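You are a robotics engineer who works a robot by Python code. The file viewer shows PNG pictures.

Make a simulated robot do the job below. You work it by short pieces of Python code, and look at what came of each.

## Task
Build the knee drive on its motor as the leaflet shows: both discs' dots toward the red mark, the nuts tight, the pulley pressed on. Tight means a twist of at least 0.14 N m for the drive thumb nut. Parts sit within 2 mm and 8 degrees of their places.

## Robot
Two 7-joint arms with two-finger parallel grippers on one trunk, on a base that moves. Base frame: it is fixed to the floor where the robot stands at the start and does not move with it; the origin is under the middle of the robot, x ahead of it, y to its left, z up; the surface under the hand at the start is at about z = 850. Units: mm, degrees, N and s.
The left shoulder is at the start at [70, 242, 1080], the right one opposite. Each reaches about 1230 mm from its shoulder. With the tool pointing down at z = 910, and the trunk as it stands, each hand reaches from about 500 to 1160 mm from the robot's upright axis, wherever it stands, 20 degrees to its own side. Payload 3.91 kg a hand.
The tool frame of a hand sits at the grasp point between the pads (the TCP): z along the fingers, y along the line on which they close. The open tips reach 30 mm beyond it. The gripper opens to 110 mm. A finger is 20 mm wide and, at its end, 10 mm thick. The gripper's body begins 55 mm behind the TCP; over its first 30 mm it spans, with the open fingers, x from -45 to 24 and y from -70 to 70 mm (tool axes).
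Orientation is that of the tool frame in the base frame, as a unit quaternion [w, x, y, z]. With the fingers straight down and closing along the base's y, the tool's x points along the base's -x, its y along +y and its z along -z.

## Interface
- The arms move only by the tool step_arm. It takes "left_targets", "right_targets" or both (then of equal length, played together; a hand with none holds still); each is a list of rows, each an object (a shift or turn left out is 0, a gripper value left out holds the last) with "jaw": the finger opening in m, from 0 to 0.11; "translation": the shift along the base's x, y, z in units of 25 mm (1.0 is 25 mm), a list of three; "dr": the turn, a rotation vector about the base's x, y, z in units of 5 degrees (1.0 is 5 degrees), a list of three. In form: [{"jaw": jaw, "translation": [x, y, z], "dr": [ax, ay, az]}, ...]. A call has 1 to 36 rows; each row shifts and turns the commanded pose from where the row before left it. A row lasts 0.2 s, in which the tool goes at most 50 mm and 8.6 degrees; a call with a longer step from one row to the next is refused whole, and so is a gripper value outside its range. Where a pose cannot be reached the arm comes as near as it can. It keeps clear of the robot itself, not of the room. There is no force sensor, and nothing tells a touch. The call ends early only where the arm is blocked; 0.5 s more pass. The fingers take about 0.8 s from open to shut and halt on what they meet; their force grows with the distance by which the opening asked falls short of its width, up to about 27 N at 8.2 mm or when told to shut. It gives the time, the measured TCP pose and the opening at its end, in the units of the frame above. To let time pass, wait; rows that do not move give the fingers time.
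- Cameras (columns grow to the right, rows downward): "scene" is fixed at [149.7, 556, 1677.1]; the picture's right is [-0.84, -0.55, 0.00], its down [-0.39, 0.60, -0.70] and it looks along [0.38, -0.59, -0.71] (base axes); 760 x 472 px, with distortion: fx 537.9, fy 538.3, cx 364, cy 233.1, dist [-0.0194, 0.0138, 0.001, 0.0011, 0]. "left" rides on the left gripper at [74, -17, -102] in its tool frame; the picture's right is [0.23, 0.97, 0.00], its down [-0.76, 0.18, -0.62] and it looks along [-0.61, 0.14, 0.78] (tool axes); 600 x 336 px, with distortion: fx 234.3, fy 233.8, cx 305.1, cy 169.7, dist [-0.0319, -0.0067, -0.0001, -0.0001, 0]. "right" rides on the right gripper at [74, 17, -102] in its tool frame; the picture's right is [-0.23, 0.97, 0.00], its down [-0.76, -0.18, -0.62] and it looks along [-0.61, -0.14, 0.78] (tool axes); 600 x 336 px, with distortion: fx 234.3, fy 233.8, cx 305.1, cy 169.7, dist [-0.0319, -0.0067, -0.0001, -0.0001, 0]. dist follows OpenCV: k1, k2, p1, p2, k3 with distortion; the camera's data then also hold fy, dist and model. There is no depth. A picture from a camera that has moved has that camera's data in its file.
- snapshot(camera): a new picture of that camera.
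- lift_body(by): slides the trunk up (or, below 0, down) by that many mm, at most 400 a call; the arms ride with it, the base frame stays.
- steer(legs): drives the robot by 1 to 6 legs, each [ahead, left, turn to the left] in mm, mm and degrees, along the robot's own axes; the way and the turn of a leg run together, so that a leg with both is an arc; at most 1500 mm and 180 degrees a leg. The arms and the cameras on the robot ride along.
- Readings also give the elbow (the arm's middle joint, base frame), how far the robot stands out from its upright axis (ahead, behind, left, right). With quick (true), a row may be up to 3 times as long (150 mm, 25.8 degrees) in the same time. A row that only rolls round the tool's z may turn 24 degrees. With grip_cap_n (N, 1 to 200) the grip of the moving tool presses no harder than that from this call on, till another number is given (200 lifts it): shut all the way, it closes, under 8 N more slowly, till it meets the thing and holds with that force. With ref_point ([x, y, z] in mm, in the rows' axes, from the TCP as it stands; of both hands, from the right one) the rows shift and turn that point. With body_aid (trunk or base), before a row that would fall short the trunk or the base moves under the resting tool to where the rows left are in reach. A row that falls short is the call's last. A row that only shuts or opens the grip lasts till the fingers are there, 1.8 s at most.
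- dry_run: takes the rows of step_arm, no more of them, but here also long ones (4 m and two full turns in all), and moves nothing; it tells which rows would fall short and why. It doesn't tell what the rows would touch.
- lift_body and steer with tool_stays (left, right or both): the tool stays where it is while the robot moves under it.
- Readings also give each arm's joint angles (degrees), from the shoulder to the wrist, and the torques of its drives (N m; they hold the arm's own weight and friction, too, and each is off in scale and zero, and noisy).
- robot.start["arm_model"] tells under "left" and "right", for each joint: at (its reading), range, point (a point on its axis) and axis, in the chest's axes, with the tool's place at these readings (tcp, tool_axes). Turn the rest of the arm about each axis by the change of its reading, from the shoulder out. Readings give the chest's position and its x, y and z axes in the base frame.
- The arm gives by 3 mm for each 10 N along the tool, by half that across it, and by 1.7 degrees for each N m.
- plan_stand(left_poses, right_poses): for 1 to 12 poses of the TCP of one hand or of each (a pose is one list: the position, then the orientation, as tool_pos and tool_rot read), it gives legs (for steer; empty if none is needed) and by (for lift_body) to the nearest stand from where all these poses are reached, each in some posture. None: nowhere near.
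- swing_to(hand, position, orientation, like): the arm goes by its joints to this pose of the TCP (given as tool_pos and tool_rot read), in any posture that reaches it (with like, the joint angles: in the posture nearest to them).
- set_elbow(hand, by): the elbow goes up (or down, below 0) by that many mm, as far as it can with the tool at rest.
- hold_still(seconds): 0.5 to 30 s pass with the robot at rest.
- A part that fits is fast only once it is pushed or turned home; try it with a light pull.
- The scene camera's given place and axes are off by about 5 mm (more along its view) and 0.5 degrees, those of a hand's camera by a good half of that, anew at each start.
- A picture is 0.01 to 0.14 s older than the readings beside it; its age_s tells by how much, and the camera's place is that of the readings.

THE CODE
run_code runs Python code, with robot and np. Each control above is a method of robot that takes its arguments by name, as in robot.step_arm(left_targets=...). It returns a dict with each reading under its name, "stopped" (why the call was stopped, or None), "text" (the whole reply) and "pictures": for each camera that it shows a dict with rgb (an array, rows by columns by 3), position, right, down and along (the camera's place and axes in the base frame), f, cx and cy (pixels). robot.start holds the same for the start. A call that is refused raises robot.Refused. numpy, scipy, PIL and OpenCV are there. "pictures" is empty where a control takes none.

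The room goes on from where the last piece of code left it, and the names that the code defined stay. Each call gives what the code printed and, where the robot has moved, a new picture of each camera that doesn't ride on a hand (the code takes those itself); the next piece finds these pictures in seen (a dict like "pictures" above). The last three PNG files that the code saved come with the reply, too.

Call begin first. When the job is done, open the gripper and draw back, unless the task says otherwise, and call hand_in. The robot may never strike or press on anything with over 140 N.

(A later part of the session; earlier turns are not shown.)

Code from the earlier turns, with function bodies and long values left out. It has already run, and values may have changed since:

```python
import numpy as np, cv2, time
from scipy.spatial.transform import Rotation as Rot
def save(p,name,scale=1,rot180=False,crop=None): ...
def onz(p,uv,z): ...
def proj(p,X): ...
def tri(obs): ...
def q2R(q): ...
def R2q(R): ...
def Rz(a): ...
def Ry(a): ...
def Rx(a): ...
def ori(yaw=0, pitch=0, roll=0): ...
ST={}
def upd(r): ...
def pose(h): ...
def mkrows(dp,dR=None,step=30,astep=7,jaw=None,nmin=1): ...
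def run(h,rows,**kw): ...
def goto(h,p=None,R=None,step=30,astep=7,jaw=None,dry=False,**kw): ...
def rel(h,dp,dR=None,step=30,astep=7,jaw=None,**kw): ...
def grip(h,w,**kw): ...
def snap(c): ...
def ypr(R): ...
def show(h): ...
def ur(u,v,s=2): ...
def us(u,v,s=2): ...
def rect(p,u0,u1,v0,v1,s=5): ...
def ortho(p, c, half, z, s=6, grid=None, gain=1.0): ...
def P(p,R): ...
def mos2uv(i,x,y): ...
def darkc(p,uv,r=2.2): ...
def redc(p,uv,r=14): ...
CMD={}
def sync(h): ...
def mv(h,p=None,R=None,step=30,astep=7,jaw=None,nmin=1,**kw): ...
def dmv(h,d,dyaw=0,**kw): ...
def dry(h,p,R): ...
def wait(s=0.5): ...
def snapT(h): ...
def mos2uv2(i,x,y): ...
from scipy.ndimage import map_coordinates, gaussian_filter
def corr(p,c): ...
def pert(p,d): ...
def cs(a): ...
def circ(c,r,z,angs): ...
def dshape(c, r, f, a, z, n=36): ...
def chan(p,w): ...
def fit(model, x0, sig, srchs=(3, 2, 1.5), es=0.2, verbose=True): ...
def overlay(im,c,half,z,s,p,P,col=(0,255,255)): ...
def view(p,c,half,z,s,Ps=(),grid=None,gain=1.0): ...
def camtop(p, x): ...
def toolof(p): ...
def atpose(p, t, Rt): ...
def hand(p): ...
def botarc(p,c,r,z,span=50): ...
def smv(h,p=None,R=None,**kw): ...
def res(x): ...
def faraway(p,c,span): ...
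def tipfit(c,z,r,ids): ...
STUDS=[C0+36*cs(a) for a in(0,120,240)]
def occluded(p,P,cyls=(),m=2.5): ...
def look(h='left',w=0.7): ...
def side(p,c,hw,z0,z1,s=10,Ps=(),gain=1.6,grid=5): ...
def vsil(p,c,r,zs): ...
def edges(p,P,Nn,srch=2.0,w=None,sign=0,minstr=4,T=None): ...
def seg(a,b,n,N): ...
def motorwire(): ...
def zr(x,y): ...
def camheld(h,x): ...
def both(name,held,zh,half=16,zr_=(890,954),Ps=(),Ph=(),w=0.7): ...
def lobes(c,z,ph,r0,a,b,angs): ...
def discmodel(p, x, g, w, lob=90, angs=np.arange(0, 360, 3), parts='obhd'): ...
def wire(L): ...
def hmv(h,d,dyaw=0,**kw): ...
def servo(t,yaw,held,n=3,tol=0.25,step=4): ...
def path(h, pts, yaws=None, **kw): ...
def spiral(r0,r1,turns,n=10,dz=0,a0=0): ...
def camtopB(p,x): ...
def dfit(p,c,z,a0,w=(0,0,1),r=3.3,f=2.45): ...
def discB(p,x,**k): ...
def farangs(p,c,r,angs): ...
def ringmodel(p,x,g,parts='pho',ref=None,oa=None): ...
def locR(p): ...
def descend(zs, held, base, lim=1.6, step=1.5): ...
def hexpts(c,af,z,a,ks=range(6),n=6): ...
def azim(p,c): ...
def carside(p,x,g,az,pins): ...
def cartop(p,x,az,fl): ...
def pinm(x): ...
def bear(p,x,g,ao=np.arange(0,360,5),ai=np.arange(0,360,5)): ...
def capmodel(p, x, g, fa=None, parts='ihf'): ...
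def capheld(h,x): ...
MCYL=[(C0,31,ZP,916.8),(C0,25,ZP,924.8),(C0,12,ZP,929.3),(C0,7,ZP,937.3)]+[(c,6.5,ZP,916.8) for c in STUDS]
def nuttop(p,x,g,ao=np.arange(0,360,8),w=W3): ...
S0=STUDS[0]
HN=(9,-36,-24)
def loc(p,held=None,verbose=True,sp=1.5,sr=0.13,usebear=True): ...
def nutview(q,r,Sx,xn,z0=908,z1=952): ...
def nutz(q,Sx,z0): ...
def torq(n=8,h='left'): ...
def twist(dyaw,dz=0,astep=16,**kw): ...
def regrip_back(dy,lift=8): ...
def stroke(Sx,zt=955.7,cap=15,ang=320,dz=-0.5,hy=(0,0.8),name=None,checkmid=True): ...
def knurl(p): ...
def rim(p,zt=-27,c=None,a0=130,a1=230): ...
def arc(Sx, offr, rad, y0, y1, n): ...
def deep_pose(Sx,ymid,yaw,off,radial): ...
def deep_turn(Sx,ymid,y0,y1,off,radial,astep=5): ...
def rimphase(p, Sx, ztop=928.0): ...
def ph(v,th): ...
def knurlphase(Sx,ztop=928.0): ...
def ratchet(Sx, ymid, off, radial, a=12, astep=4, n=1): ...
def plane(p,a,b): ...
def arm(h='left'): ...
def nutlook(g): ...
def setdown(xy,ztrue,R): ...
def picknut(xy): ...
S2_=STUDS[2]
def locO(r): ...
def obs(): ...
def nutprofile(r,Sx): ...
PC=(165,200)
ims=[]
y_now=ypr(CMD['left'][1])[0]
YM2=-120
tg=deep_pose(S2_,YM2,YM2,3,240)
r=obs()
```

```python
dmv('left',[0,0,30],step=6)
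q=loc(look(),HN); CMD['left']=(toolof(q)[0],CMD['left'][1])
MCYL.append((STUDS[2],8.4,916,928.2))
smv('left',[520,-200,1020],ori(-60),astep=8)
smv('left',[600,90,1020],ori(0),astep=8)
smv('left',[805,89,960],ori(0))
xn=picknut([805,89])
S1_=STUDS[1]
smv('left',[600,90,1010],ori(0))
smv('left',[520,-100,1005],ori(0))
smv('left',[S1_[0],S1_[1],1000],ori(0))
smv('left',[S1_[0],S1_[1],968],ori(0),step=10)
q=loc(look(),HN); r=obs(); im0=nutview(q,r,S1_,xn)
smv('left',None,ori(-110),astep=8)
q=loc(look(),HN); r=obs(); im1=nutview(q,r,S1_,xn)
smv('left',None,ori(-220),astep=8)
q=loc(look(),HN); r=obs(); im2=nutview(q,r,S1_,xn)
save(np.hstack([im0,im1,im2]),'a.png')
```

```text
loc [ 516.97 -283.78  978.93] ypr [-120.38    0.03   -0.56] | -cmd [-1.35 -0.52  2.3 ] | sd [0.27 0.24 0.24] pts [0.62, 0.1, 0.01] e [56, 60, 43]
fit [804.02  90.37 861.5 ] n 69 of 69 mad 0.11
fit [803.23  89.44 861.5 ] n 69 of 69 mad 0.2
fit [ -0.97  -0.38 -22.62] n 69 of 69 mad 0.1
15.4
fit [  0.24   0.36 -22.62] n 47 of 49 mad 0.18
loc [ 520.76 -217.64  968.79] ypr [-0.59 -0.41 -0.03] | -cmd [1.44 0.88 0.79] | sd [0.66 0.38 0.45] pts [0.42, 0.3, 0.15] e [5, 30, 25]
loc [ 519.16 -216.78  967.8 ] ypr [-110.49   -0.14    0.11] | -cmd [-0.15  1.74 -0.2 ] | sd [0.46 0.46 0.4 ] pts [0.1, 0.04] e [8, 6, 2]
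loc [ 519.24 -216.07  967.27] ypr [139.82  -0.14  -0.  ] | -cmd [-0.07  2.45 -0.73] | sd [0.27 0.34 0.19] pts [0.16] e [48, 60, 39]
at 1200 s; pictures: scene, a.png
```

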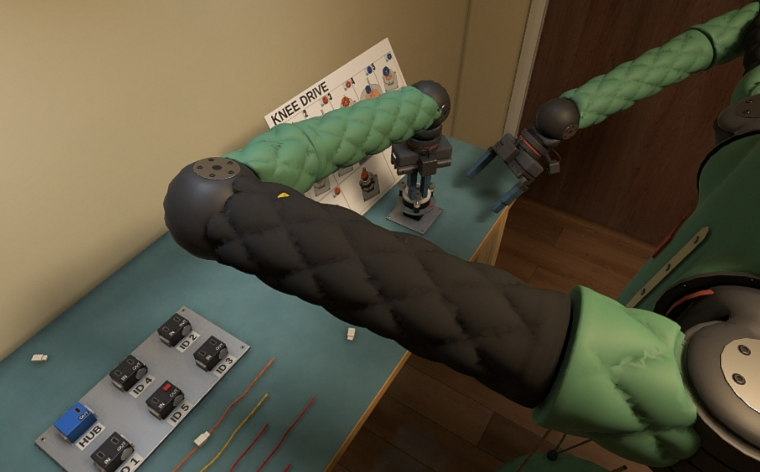

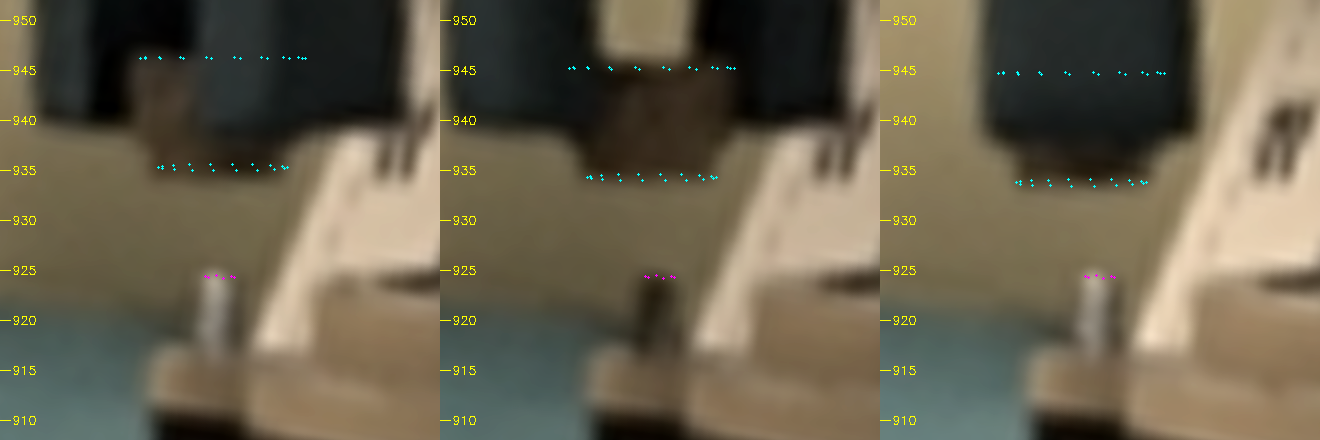

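```python
Y=-220; xn=np.array([0.3,0.35,-22.8])
tg=np.r_[S1_,0]-Rz(Y).apply(xn)
q=servo([tg[0],tg[1],960.6],Y,HN,n=3,tol=0.4,step=3); r=obs()
im1=nutview(q,r,S1_,xn)
base=toolof(q)[0][2]-CMD['left'][0][2]
ok,q=descend([957.5,955.1],HN,base,step=1,lim=1.3); r=obs()
im2=nutview(q,r,S1_,xn); print(ok,ST['left_joint torques'])
save(np.hstack([im1,im2]),'a.png')
assert ok
grip('left',21.5); dmv('left',[0,0,8],step=4)
twist(60-Y,0,astep=22); show('left')
PC=(190,240)
r=obs(); print(nutprofile(r,S1_)); ims=[side(r,S1_,17,910,944,9,[],1.5)]
for i,zt in enumerate((956,955.8,955.5,955.3)):
    z,r=stroke(S1_,zt=zt,hy=(0,0.5)); ims.append(side(r,S1_,17,910,944,9,[],1.5))
save(np.hstack(ims),'b.png')
```

```text
loc [ 519.22 -216.08  967.32] ypr [139.8   -0.14  -0.03] | -cmd [-0.09  2.44 -0.68] | sd [0.27 0.32 0.19] pts [0.1] e [47, 59, 39]
loc [ 519.96 -218.74  961.57] ypr [139.83  -0.18  -0.01] | -cmd [0.11 2.13 0.29] | sd [0.28 0.33 0.18] pts [0.17] e [47, 58, 39]
loc [ 519.68 -218.7   960.52] ypr [139.78  -0.15  -0.04] | -cmd [0.03 1.87 0.21] | sd [0.26 0.31 0.17] pts [0.12] e [47, 58, 39]
loc [ 520.08 -218.31  957.4 ] ypr [139.76  -0.12  -0.02] | -cmd [0.43 2.27 0.11] | sd [0.26 0.3  0.17] pts [0.1] e [42, 58, 37]
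loc [ 520.09 -218.23  955.26] ypr [139.71   0.01   0.01] | -cmd [0.44 2.34 0.37] | sd [0.26 0.29 0.17] pts [0.09] e [43, 59, 37]
True [48.22, 0.91, 19.04, -1.41, -0.56, 0.39, -0.02]
left [ 520.2 -220.3  962.4] ypr [60.16  0.06  0.1 ] w 21.4 q [95.7, 10.6, -104.0, 107.7, 91.1, -75.8, 156.4] t 1212.2
931.45
loc [ 519.19 -219.15  955.58] ypr [60.06 -0.44  0.22] | -cmd [ 1.43  1.6  -0.13] | sd [0.27 0.24 0.19] pts [0.34, 0.05, 0.14] e [43, 51, 35]
w 16.4 15.8 T [0.52, 1.23, -0.09] [0.4, 0.14, -0.05] [0.56 0.06 0.01] j7 -163.4
nut top 930.25
loc [ 520.18 -219.12  955.52] ypr [59.68 -0.67 -0.09] | -cmd [2.03 2.07 0.97] | sd [0.29 0.25 0.18] pts [0.22, 0.16, 0.15] e [45, 53, 35]
w 16.0 15.6 T [0.12, 1.11, 0.07] [0.23, 0.11, -0.08] [ 0.54  0.02 -0.06] j7 -163.4
nut top 929.45
loc [ 519.37 -218.94  956.06] ypr [59.89 -0.59 -0.  ] | -cmd [1.42 2.1  1.74] | sd [0.27 0.25 0.18] pts [0.31, 0.16, 0.11] e [46, 53, 34]
w 15.7 15.6 T [0.56, 1.13, -0.12] [0.54, -0.05, -0.09] [ 0.51 -0.13  0.01] j7 -163.7
nut top 928.95
loc [ 520.25 -218.36  955.23] ypr [59.52 -0.41  0.11] | -cmd [1.68 2.73 1.58] | sd [0.25 0.24 0.17] pts [0.42, 0.07, 0.06] e [44, 49, 35]
w 15.9 15.9 T [-0.04, 0.6, 0.12] [0.48, -0.06, 0.02] [ 0.6   0.1  -0.04] j7 -163.5
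nut top 928.15
at 1271 s; pictures: scene, a.png, b.png
```

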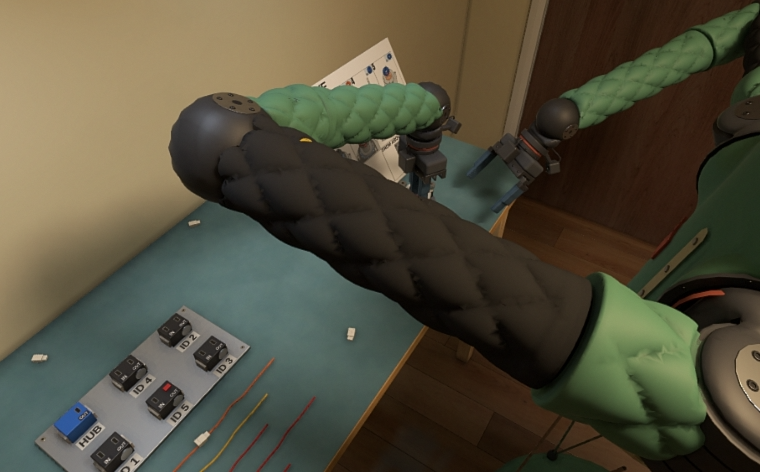

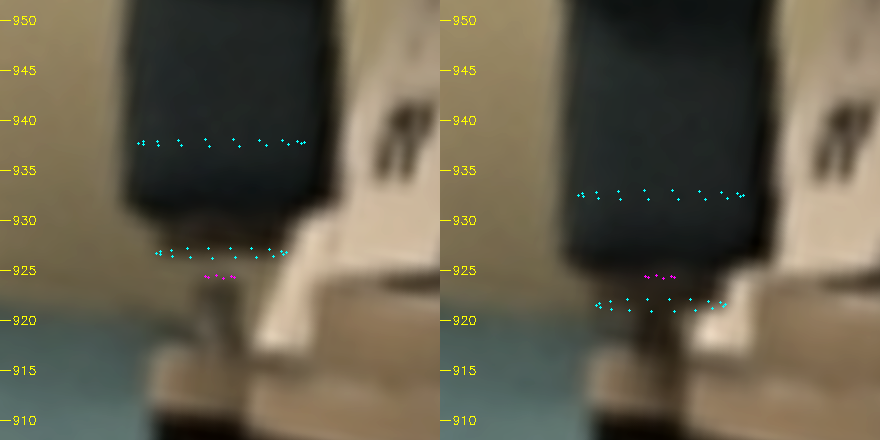

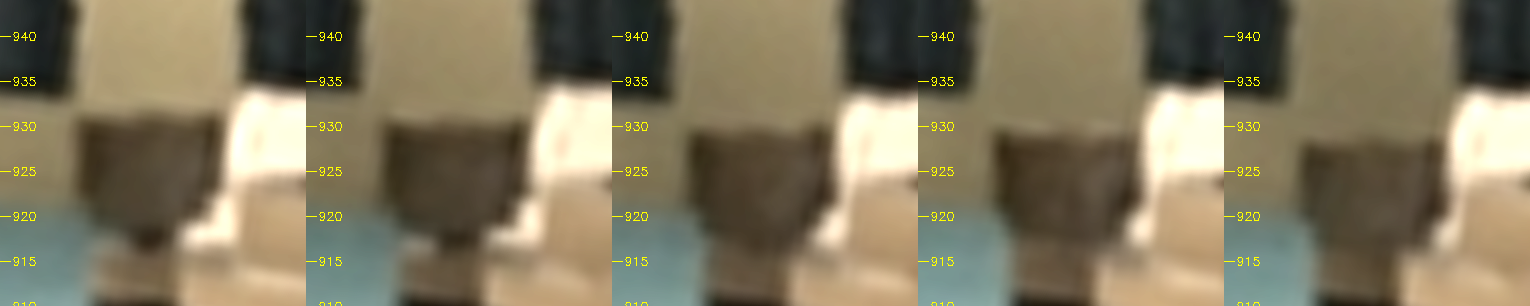

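```python
ims=[]
z,r=stroke(S1_,zt=955.1,dz=-0.3,hy=(0,0.5)); ims.append(side(r,S1_,17,910,944,11,[],1.5))
z,r=stroke(S1_,zt=955.0,dz=-0.1,cap=200,hy=(0,0.5)); ims.append(side(r,S1_,17,910,944,11,[],1.5))
y_now=ypr(CMD['left'][1])[0]
YM1=-240
twist(YM1-y_now,0,astep=20); print(ST['left_joint angles'])
tg=deep_pose(S1_,YM1,YM1,3,120)
q=servo([tg[0],tg[1],960],YM1,HN,n=2,tol=0.4); q=servo([tg[0],tg[1],949],YM1,HN,n=1,step=3)
r=obs(); ims.append(side(r,S1_,17,910,944,11,[],1.5))
print(knurlphase(S1_))
print('a8.5',ratchet(S1_,YM1,3,120,a=8.5,astep=4.3,n=4))
print('a15',ratchet(S1_,YM1,3,120,a=15,astep=8,n=4))
ims.append(view(loc(look(w=0),HN),S1_,17,928,11,[],None,1.5))
save(np.hstack(ims),'a.png')
```

```text
loc [ 520.32 -218.26  955.15] ypr [59.59 -0.53  0.12] | -cmd [1.89 2.59 2.02] | sd [0.26 0.25 0.18] pts [0.3, 0.08, 0.12] e [44, 53, 35]
w 15.6 15.7 T [0.28, 0.49, -0.13] [0.21, 0.71, 0.03] [ 0.23  0.71 -0.09] j7 -163.5
nut top 927.65
loc [ 519.99 -219.12  955.  ] ypr [59.53 -0.59  0.04] | -cmd [1.4  2.17 2.79] | sd [0.29 0.25 0.19] pts [0.23, 0.21, 0.16] e [46, 50, 34]
w 15.1 15.0 T [-0.02, -0.19, 0.02] [-0.02, 0.89, -0.04] [ 0.24  0.8  -0.1 ] j7 -163.8
nut top 927.65
[97.8, 10.1, -105.8, 107.9, 92.6, -74.0, -144.5]
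loc [ 518.98 -218.18  961.83] ypr [119.45  -0.02   0.18] | -cmd [0.38 2.6  1.71] | sd [0.24 0.35 0.24] pts [0.24] e [43, 60, 41]
loc [ 518.64 -215.27  960.3 ] ypr [119.75  -0.29   0.12] | -cmd [0.99 3.13 2.01] | sd [0.22 0.33 0.24] pts [0.15] e [51, 60, 41]
loc [ 518.26 -216.1   959.75] ypr [120.25  -0.14   0.12] | -cmd [1.23 2.82 1.76] | sd [0.23 0.33 0.24] pts [0.19] e [49, 60, 42]
loc [ 518.25 -216.09  959.78] ypr [120.24  -0.17   0.12] | -cmd [1.22 2.83 1.79] | sd [0.23 0.33 0.24] pts [0.19] e [49, 60, 42]
loc [ 517.79 -215.36  949.  ] ypr [119.7   -0.05   0.23] | -cmd [0.98 3.26 1.79] | sd [0.2  0.31 0.21] pts [0.18] e [36, 59, 39]
(0.44, 5.2)
a8.5 [(0.44, -5.3), (0.59, 5.6), (0.24, 4.0), (0.19, -3.8)]
a15 [(0.54, 4.1), (0.31, 3.7), (0.54, 5.0), (0.38, 4.3)]
loc [ 517.4  -216.04  949.31] ypr [119.49  -0.07   0.2 ] | -cmd [0.59 2.59 2.11] | sd [0.21 0.3  0.21] pts [0.1] e [36, 59, 39]
at 1351 s; pictures: scene, a.png
```

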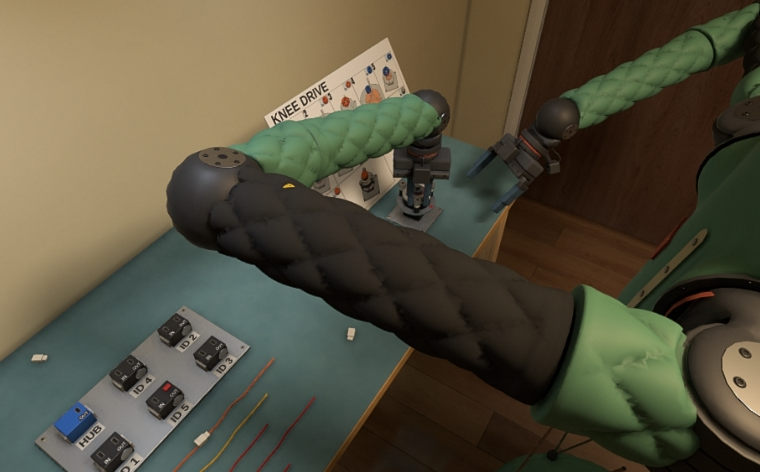

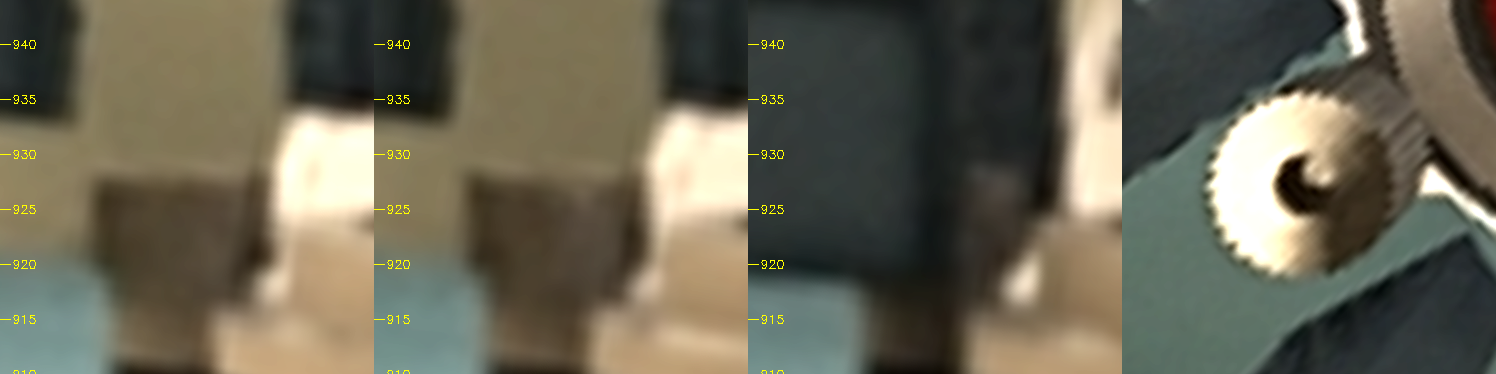

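```python
AM=robot.start['arm_model']['left']
def fk(q):
    P=np.array(AM['point'],float); A=np.array(AM['axis'],float); tcp=np.array(AM['tcp'],float)
    for i in range(7):
        Rr_=Rot.from_rotvec(A[i]/np.linalg.norm(A[i])*np.radians(q[i]-AM['at'][i]))
        P[i+1:]=P[i]+Rr_.apply(P[i+1:]-P[i]) if i<6 else P[i+1:]
        if i<6: A[i+1:]=Rr_.apply(A[i+1:])
        tcp=P[i]+Rr_.apply(tcp-P[i])
    M=np.array(ST['chest axes']).T; o=np.array(ST['chest position'])
    return P@M.T+o,A@M.T,M@tcp+o
def force(dT,pt):
    P,A,tcp=fk(ST['left_joint angles']); J=np.cross(A,(pt-P)/1000)
    w=1/np.array([1.5,1.5,1.5,1.5,.12,.12]); F=np.linalg.lstsq(J[:6]*w[:,None],dT[:6]*w,rcond=None)[0]; return F
u=np.r_[cs(120),0]
dmv('left',-2*u); q=loc(look(),HN); t0=toolof(q)[0]; c0=CMD['left'][0].copy()
print(fk(ST['left_joint angles'])[2])
T0=torq(8)[0]
grip('left',0); pt=fk(ST['left_joint angles'])[2]+[0,0,-25]
for i in range(9):
    if i: dmv('left',1.0*u)
    T=torq(2)[0]; q=loc(look(w=0),HN,verbose=False); F=force(T-T0,pt)
    print(i,'true',round((toolof(q)[0]-t0)@u,2),'F',F,'along',round(F@u,1),'dT',(T-T0)[4:])
grip('left',22); print(torq(4)[0]-T0)
dmv('left',[0,0,30],step=6)
```

```text
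loc [ 517.65 -217.5   948.92] ypr [119.56  -0.15   0.23] | -cmd [-0.16  2.85  1.72] | sd [0.2  0.29 0.21] pts [0.04] e [36, 59, 39]
[ 510.48 -219.82  954.92]
0 true -0.38 F [-3.13 -2.14  0.62] along -0.3 dT [0.58 0.52 0.02]
1 true -0.34 F [-2.13  0.12 -1.98] along 1.2 dT [0.42 0.03 0.03]
2 true -0.21 F [-4.2   3.22  0.04] along 4.9 dT [ 0.92 -0.57 -0.04]
3 true -0.07 F [-5.43  6.71 -0.49] along 8.5 dT [ 1.26 -1.29  0.02]
4 true 0.06 F [-7.04  9.53  0.43] along 11.8 dT [ 1.67 -1.84 -0.13]
dev left [ 3.19 -2.37  2.19] 0.8159638526743421 time: 1363.3
5 true 0.32 F [-7.96 11.96  0.46] along 14.3 dT [ 1.9  -2.35  0.03]
dev left [ 3.89 -1.44  3.29] 0.9552771883122612 time: 1364.7
6 true 1.59 F [-7.82 12.52  0.12] along 14.7 dT [ 1.89 -2.46  0.07]
dev left [ 3.29 -2.91  2.99] 0.9552771883122612 time: 1366.1
7 true 2.89 F [-8.83 12.51 -0.06] along 15.3 dT [ 2.1  -2.42 -0.09]
8 true 4.3 F [-8.   12.03  0.35] along 14.4 dT [ 1.9  -2.37  0.04]
[ 0.05 -0.45 -0.26  0.45 -0.06 -0.03 -0.01]
at 1373 s; pictures: scene
```

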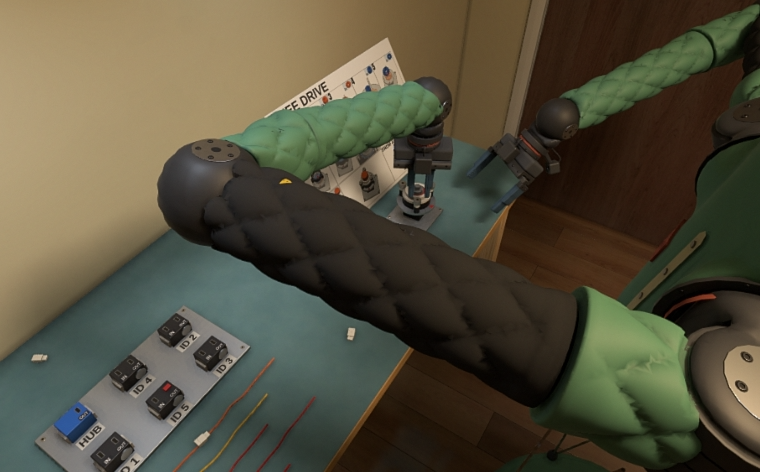

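```python
import inspect
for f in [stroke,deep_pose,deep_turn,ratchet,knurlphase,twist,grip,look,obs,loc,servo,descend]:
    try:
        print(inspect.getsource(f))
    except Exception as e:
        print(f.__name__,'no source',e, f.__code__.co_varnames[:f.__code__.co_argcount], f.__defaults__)
p=robot.snapshot(camera='scene')
print(p['text'][:1500])
```

```text
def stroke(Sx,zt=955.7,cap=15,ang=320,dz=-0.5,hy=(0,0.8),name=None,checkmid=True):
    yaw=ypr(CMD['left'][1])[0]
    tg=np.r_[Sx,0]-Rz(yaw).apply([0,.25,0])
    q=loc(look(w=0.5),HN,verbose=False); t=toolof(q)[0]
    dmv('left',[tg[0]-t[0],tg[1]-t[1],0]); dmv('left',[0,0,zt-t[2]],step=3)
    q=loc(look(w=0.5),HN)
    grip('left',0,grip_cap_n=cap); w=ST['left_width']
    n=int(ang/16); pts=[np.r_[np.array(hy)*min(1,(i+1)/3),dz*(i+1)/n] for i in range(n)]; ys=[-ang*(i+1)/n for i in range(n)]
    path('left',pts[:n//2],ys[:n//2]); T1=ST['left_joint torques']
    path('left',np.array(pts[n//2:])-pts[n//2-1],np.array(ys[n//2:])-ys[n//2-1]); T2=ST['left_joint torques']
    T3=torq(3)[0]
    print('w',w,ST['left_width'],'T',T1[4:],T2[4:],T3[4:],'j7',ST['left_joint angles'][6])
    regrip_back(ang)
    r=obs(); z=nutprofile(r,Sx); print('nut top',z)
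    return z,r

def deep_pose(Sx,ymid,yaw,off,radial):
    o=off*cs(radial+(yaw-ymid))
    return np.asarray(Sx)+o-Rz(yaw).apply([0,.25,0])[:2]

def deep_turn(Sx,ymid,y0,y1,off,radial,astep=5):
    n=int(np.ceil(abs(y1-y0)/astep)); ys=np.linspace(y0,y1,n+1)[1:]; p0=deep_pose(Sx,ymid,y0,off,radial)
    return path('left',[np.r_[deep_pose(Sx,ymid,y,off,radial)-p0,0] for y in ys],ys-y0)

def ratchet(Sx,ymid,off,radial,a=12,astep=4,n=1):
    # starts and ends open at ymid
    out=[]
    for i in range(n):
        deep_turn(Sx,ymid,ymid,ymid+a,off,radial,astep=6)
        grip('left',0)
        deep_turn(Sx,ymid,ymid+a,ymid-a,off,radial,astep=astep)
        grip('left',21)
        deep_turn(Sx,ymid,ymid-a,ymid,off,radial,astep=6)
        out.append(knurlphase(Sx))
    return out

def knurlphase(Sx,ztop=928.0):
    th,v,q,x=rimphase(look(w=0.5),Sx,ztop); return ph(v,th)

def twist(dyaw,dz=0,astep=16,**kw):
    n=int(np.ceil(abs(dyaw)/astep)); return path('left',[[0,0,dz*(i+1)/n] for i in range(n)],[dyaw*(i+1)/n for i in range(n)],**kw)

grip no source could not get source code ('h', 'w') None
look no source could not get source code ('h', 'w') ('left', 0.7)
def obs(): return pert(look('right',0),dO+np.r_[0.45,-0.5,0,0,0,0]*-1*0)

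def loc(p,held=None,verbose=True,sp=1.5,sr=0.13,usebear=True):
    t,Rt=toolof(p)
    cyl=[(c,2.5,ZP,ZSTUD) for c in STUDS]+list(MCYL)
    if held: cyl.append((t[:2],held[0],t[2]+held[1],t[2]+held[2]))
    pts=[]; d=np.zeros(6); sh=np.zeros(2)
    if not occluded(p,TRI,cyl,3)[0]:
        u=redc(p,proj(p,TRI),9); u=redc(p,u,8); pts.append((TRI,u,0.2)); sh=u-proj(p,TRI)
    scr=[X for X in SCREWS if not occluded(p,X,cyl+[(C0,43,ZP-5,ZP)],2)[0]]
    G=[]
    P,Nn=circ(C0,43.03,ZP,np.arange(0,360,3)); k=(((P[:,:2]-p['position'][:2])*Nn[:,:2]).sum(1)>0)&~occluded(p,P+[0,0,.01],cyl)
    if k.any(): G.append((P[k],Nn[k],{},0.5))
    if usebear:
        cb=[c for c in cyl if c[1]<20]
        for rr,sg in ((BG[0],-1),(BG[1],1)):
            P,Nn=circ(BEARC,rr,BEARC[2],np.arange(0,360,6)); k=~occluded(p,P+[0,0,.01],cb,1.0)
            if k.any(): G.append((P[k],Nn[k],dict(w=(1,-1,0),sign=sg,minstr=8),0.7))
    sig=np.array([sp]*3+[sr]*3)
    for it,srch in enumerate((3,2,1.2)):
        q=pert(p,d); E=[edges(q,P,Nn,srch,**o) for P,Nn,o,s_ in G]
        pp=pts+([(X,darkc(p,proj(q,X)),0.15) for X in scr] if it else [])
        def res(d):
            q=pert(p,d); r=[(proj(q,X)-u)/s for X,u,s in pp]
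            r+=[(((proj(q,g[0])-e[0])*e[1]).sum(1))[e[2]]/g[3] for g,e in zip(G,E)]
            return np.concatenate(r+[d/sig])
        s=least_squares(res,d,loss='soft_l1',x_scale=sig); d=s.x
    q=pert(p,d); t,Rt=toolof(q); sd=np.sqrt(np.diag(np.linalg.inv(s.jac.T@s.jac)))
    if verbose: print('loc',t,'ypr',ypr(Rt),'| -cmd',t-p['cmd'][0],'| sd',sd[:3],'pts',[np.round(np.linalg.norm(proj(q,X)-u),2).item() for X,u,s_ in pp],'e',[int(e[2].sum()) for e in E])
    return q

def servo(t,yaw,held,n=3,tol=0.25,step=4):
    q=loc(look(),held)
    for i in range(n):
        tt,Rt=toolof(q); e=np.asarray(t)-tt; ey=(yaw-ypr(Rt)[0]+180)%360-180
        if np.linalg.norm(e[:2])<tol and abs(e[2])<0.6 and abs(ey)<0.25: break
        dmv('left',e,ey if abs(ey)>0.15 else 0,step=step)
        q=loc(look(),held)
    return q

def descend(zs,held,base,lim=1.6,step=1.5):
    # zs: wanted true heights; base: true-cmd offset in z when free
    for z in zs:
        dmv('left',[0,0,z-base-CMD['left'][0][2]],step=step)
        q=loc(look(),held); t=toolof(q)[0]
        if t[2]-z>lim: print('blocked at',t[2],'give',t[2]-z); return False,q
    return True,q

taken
at 1373 s; pictures: none, as the robot has not moved
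```

```python
q=look(); save(q,'l.png',2)
r=obs(); save(r,'r.png',2)
from PIL import Image
Image.fromarray(p['pictures']['scene']['rgb']).resize((1520,944)).save('s.png')
print({k:ST[k] for k in ST if k not in('text','pictures')})
```

```text
{'stopped': None, 'time': 1373.8, 'left_tool_pos': [513.7, -212.7, 978.7], 'left_tool_rot': [0.001, 0.866, -0.499, 0.001], 'left_width': 21.9, 'left_joint angles': [98.6, 11.4, -104.3, 109.5, 93.4, -75.0, -143.3], 'left_joint torques': [46.22, 1.21, 18.35, -0.89, -0.09, 0.27, 0.02], 'left_elbow': [521.9, 277.2, 1297.7], 'right_tool_pos': [410.9, -355.7, 925.6], 'right_tool_rot': [0.332, -0.401, 0.839, 0.156], 'right_width': 110.2, 'right_joint angles': [60.3, 91.0, -85.8, 142.9, 63.3, -31.7, 7.6], 'right_joint torques': [13.02, 23.46, 13.74, 6.28, -0.21, 0.5, 0.03], 'right_elbow': [17.4, -818.2, 1216.3], 'trunk travel left (down, up)': [-675.0, 265.0], 'robot x, y, heading': [-79.6, -37.4, -0.1], 'stands out': [690.0, 270.0, 387.0, 873.0], 'chest position': [-69.5, -42.8, 1225.8], 'chest axes': [[1.0, 0.0023, -0.0073], [-0.0023, 1.0, 0.0043], [0.0074, -0.0043, 1.0]], 'arm_model': {'left': {'at': [101.84, 63.31, -65.92, 122.46, 114.58, -115.22, 65.87], 'range': [[-66.0, 170.0], [-23.0, 147.0], [-147.0, 147.0], [2.0, 144.0], [-164.0, 164.0], [-115.0, 115.0], [-172.0, 172.0]], 'point': [[60.9, 155.7, 1.3], [60.9, 242.3, 1.3], [132.1, 387.2, 16.9], [324.6, 710.2, 74.5], [410.6, 598.2, 157.8], [533.9, 317.9, 304.3], [534.8, 317.9, 249.3]], 'axis': [[0.0, -1.0, -0.0002], [-0.2133, -0.0002, 0.977], [-0.4388, -0.8934, -0.096], [0.5509, -0.1831, -0.8143], [-0.3635, 0.8256, -0.4315], [-0.9123, -0.4092, -0.0144], [-0.0156, -0.0004, 0.9999]], 'slides': [False, False, False, False, False, False, False], 'tcp': [536.9, 318.0, 114.3], 'tool_axes':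 [[-0.9999, -0.0005, -0.0156], [-0.0005, 1.0, 0.0004], [0.0156, 0.0004, -0.9999]]}, 'right': {'at': [90.83, 54.59, -64.0, 105.24, -82.36, 115.29, -127.59], 'range': [[-66.0, 170.0], [-23.0, 147.0], [-147.0, 147.0], [2.0, 144.0], [-164.0, 164.0], [-115.0, 115.0], [-172.0, 172.0]], 'point': [[60.9, -156.1, 1.2], [60.9, -242.7, 1.2], [154.9, -374.9, 3.3], [401.1, -664.1, 25.2], [515.9, -573.8, 99.7], [700.8, -330.5, 247.5], [701.6, -330.5, 192.5]], 'axis': [[0.0, -1.0, -0.0002], [0.0229, 0.0002, -0.9997], [0.5793, -0.815, 0.0131], [-0.3777, -0.2542, 0.8904], [0.5447, 0.7167, 0.4356], [-0.7924, 0.6099, -0.0127], [0.0158, -0.0003, -0.9999]], 'slides': [False, False, False, False, False, False, False], 'tcp': [703.8, -330.5, 57.5], 'tool_axes': [[-0.9999, -0.0001, -0.0158], [-0.0001, 1.0, -0.0003], [0.0158, -0.0003, -0.9999]]}}, "right joints allow a turn about the tool's z of": [160.0, -180.0], "left joints allow a turn about the tool's z of": [20.0, -320.0], 'right hand out of reach, approached as far as the arm can': 'row 6 (row 6: joint 7 at its end (1 is at the shoulder); short by 4.0 mm and 2.0 degrees)', 'stopped in leg 2': "the robot was blocked (the scanner: something stands in an arm's way); the commanded pose is now the measured one"}
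at 1374 s; pictures: scene, l.png, r.png, s.png
```

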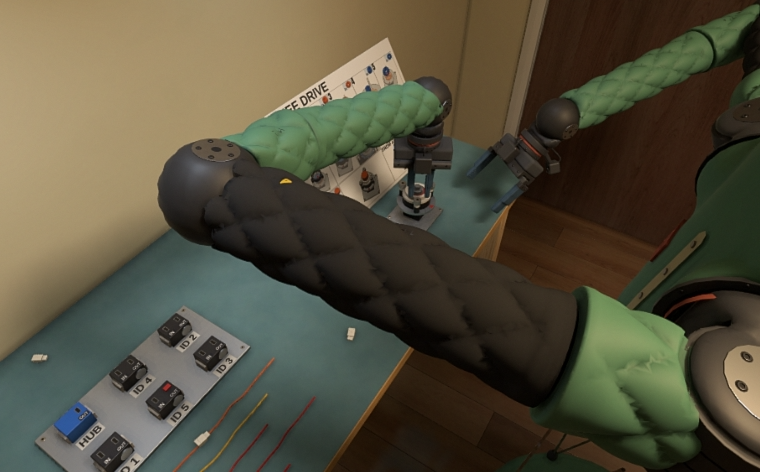

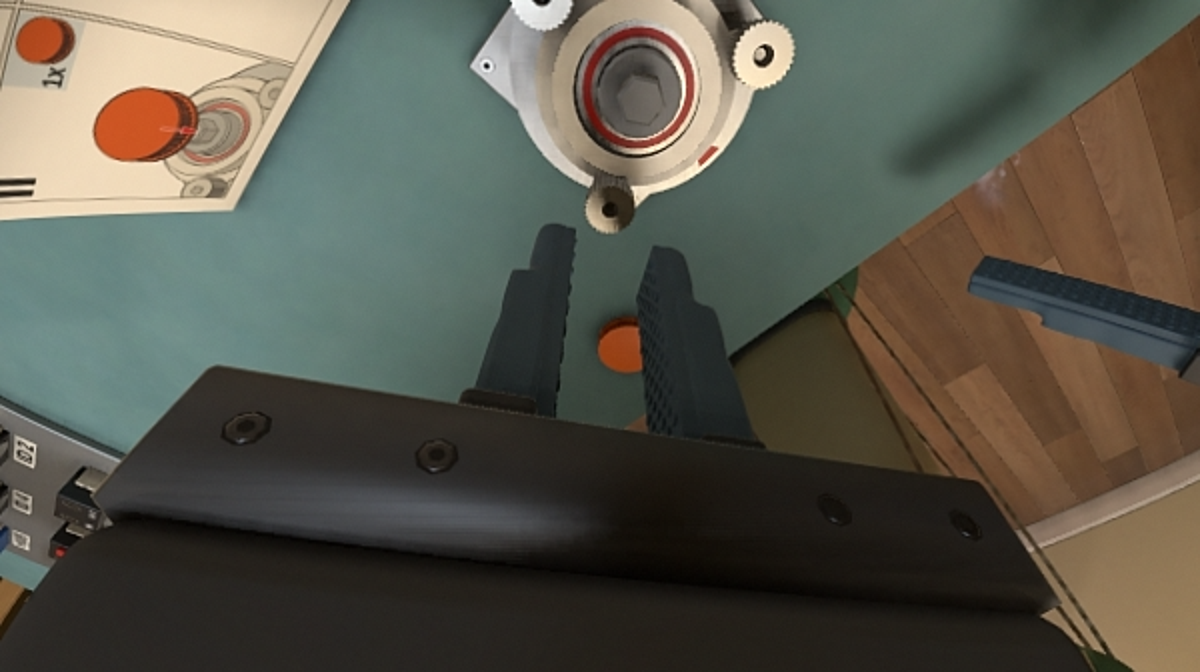

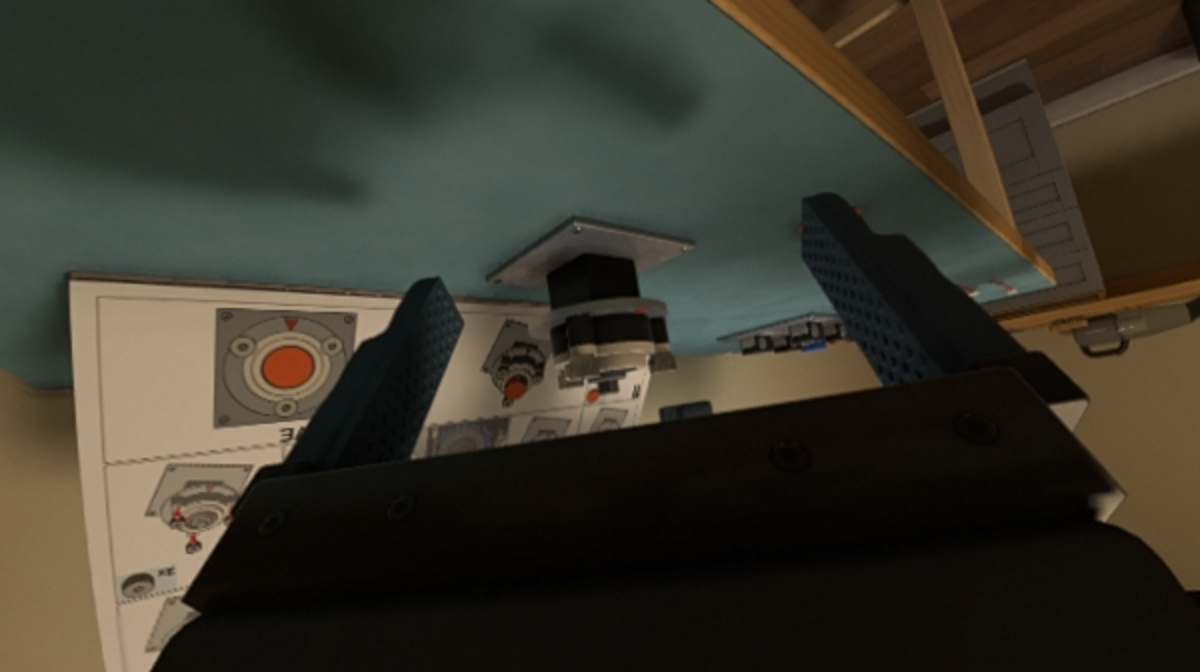

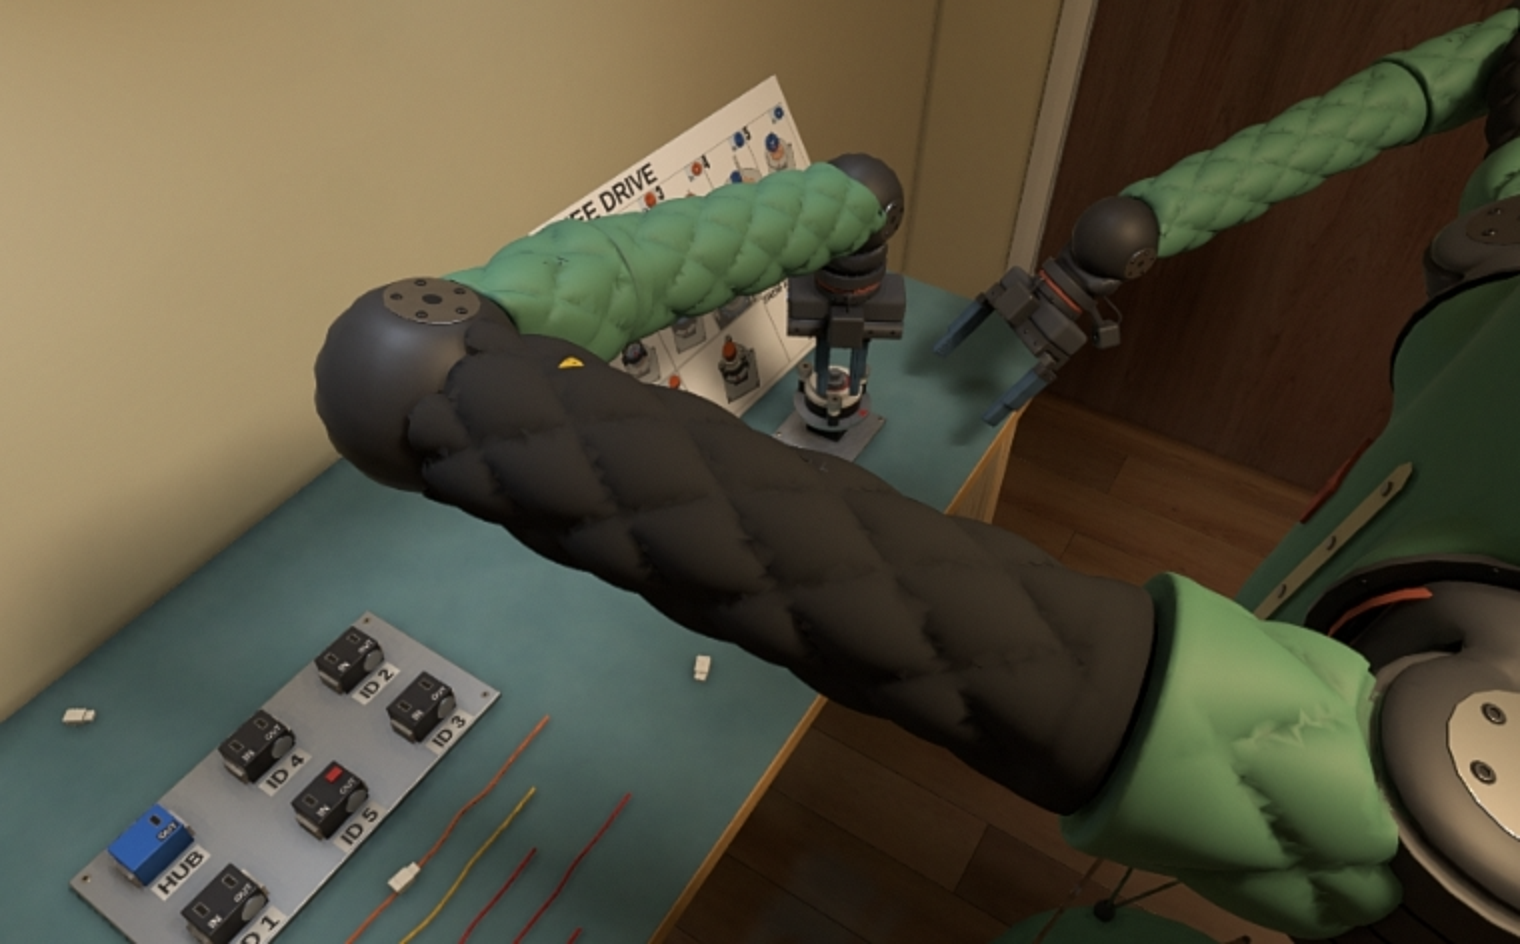

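```python
YM=[-180,-240,-120]; RAD=[0,120,240]; SX=[S0,S1_,S2_]
print(SX,[ (np.round(c[0],1),)+tuple(c[1:]) for c in MCYL])
def goto_nut(i,zt=949.3):
    Sx=SX[i]; tg=deep_pose(Sx,YM[i],YM[i],3,RAD[i])
    q=loc(look(w=0.5),HN,verbose=False); t,Rt=toolof(q)
    dmv('left',[tg[0]-t[0],tg[1]-t[1],0],step=10)
    dmv('left',[0,0,964-t[2]],step=6)
    q=servo(np.r_[tg,964],YM[i],HN,n=2,tol=0.3)
    t=toolof(q)[0]
    dmv('left',[0,0,zt-t[2]],step=3)
    q=loc(look(w=0.5),HN)
    return q
print(ypr(CMD['left'][1]))
grip('left',21)
q=goto_nut(1)
print(knurlphase(S1_))
save(q,'l.png',2)
```

```text
[array([ 573.31, -249.69]), array([ 519.31, -218.52]), array([ 519.31, -280.87])] [(array([ 537.3, -249.7]), 31, 894.3, 916.8), (array([ 537.3, -249.7]), 25, 894.3, 924.8), (array([ 537.3, -249.7]), 12, 894.3, 929.3), (array([ 537.3, -249.7]), 7, 894.3, 937.3), (array([ 573.3, -249.7]), 6.5, 894.3, 916.8), (array([ 519.3, -218.5]), 6.5, 894.3, 916.8), (array([ 519.3, -280.9]), 6.5, 894.3, 916.8), (array([ 573.3, -249.7]), 8.4, 916, 928.2), (array([ 519.3, -280.9]), 8.4, 916, 928.2)]
[120.57  -0.     0.  ]
loc [ 517.76 -215.21  964.13] ypr [120.06  -0.44   0.26] | -cmd [0.14 3.55 1.53] | sd [0.24 0.35 0.24] pts [0.28] e [56, 60, 42]
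loc [ 517.91 -216.13  964.09] ypr [120.12  -0.48   0.19] | -cmd [0.02 3.21 1.62] | sd [0.24 0.34 0.24] pts [0.13] e [55, 60, 42]
loc [ 517.96 -216.07  964.12] ypr [120.13  -0.47   0.18] | -cmd [-0.04  2.93  1.74] | sd [0.23 0.33 0.24] pts [0.14] e [56, 60, 42]
loc [ 517.88 -215.52  948.96] ypr [120.07  -0.36   0.23] | -cmd [-0.12  3.48  1.39] | sd [0.2  0.3  0.21] pts [0.11] e [35, 59, 40]
(0.46, 2.6)
at 1381 s; pictures: scene, l.png
```

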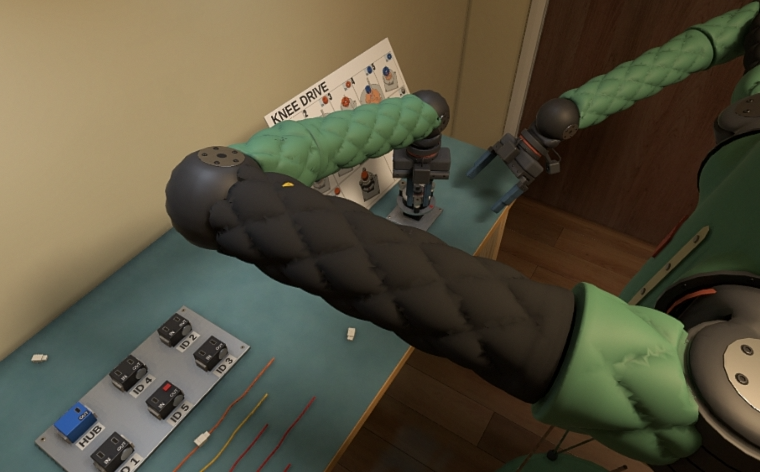

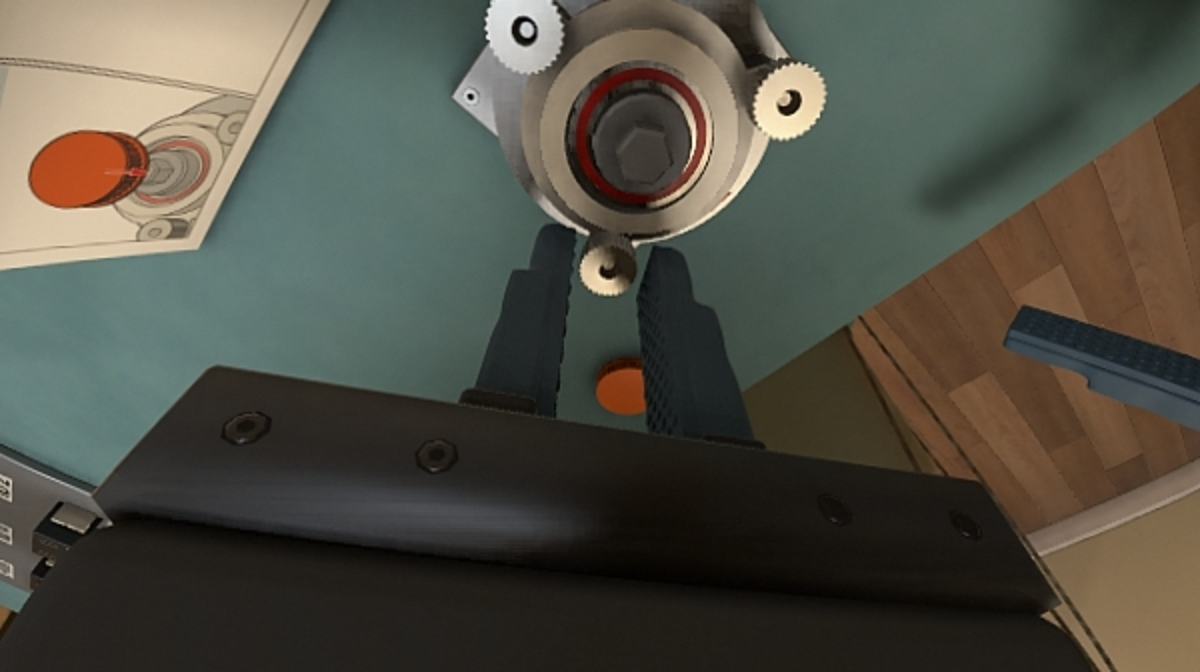

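```python
t0=ST['time']
print(ratchet(S1_,-240,3,120,a=12,astep=4,n=3))
print(ratchet(S1_,-240,3,120,a=11,astep=22,n=4))
print(ST['time']-t0, ST['left_joint angles'])
q=loc(look(w=0.5),HN); save(q,'l.png',2)
```

```text
[(0.51, 2.6), (0.51, 3.4), (0.45, 4.4)]
[(0.42, 0.8), (0.48, 2.2), (0.31, 3.2), (0.3, 0.4)]
31.699999999999818 [97.0, 10.4, -106.0, 108.3, 91.5, -73.5, -143.5]
loc [ 517.91 -214.99  949.24] ypr [119.8   -0.38   0.18] | -cmd [-0.09  4.01  1.68] | sd [0.2  0.33 0.22] pts [0.13] e [32, 58, 40]
at 1414 s; pictures: scene, l.png
```

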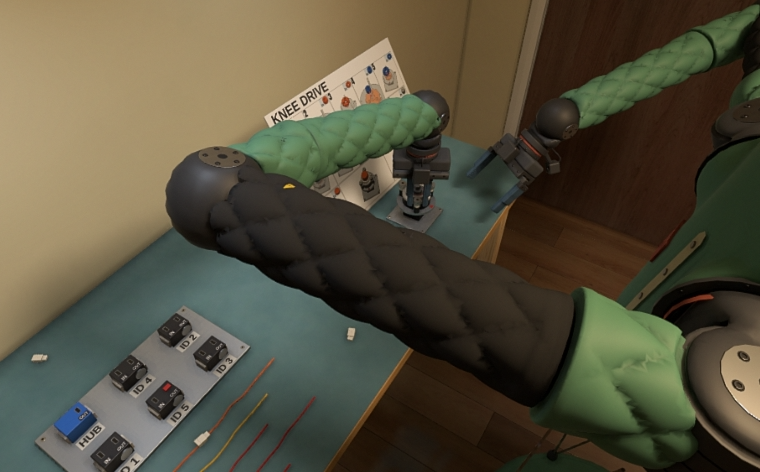

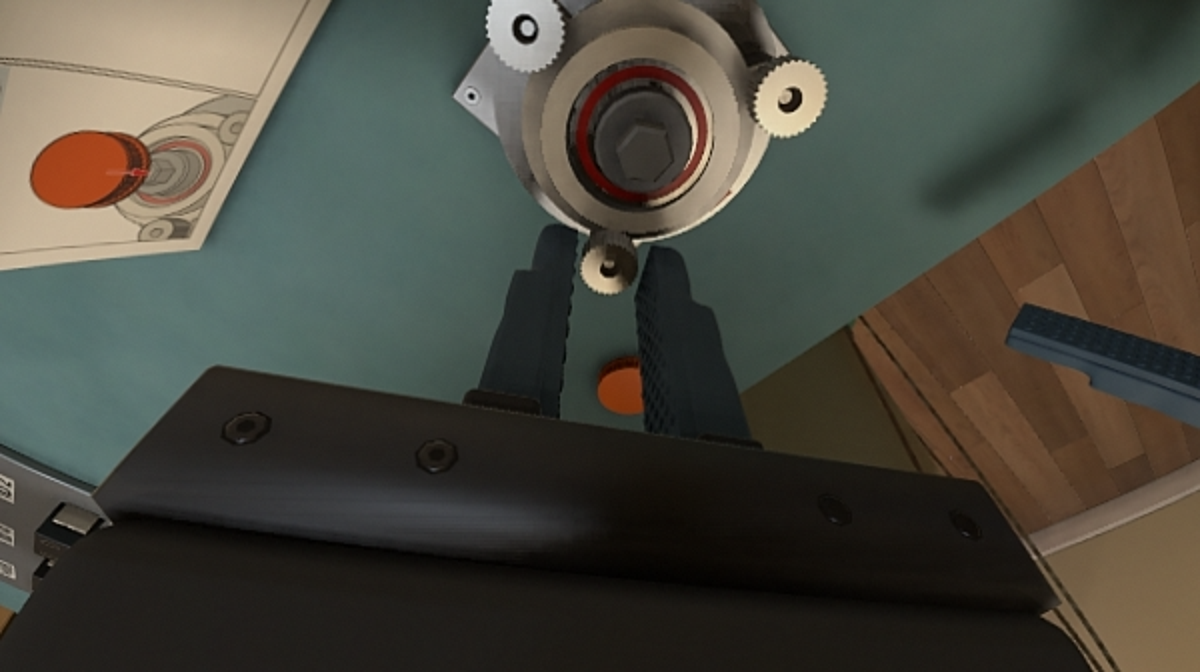

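```python
def steptest(i,a=10,st=3.4):
    Sx=SX[i]; ym=YM[i]; out=[]
    deep_turn(Sx,ym,ym,ym+a,3,RAD[i],astep=6); grip('left',0)
    y=ym+a
    def rd():
        th,v,q,x=rimphase(look(w=0.5),Sx,928.0); return (round(y,1),round(ypr(toolof(q)[1])[0],2),)+ph(v,th)+(ST['left_width'],ST['left_joint torques'][6])
    out.append(rd())
    n=int(round(2*a/st))
    for y1 in np.linspace(ym+a,ym-a,n+1)[1:]:
        deep_turn(Sx,ym,y,y1,3,RAD[i],astep=4); y=y1; out.append(rd())
    grip('left',21); out.append(rd())
    deep_turn(Sx,ym,y,ym,3,RAD[i],astep=6); y=ym; out.append(rd())
    for o in out: print([float(v) for v in o])
steptest(1)
```

```text
[-230.0, 129.93, 0.49, 2.9, 15.3, -0.09]
[-233.3, 127.03, 0.35, -0.1, 15.5, -0.09]
[-236.7, 123.43, 0.59, -0.3, 15.8, -0.11]
[-240.0, 120.01, 0.59, -1.1, 15.9, -0.09]
[-243.3, 116.57, 0.51, -1.7, 15.9, -0.14]
[-246.7, 113.36, 0.68, -1.5, 15.9, -0.04]
[-250.0, 109.87, 0.39, -3.5, 15.8, 0.07]
[-250.0, 109.75, 0.1, -4.9, 20.5, 0.1]
[-240.0, 119.87, 0.46, 0.5, 20.5, -0.03]
at 1424 s; pictures: scene
```

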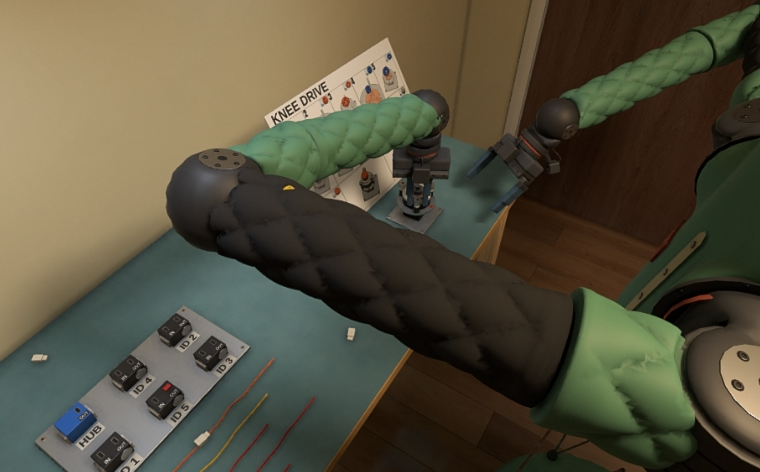

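```python
def brisk(i,a=16,n=1,off=3):
    Sx=SX[i]; ym=YM[i]; out=[]
    for k in range(n):
        deep_turn(Sx,ym,ym,ym+a,off,RAD[i],astep=8); grip('left',0)
        d=deep_pose(Sx,ym,ym-a,off,RAD[i])-deep_pose(Sx,ym,ym+a,off,RAD[i])
        path('left',[np.r_[d,0]],[-2*a],quick=True)
        j7=ST['left_joint angles'][6]; st=ST['stopped']
        grip('left',21)
        deep_turn(Sx,ym,ym-a,ym,off,RAD[i],astep=8)
        out.append(knurlphase(Sx)+(st,))
    return out
print(knurlphase(S1_))
try: print(brisk(1,15,4))
except robot.Refused as e: print('refused',e, ypr(CMD['left'][1]), ST['left_width'])
q=loc(look(w=0.5),HN); save(q,'l.png',2)
```

```text
(0.5, 0.7)
refused row 1 steps farther than a row can; nothing moved [135.57  -0.     0.  ] 15.4
loc [ 517.46 -216.01  949.1 ] ypr [135.11  -0.22  -0.  ] | -cmd [0.12 3.41 1.54] | sd [0.24 0.29 0.16] pts [0.05] e [40, 60, 38]
at 1427 s; pictures: scene, l.png
```

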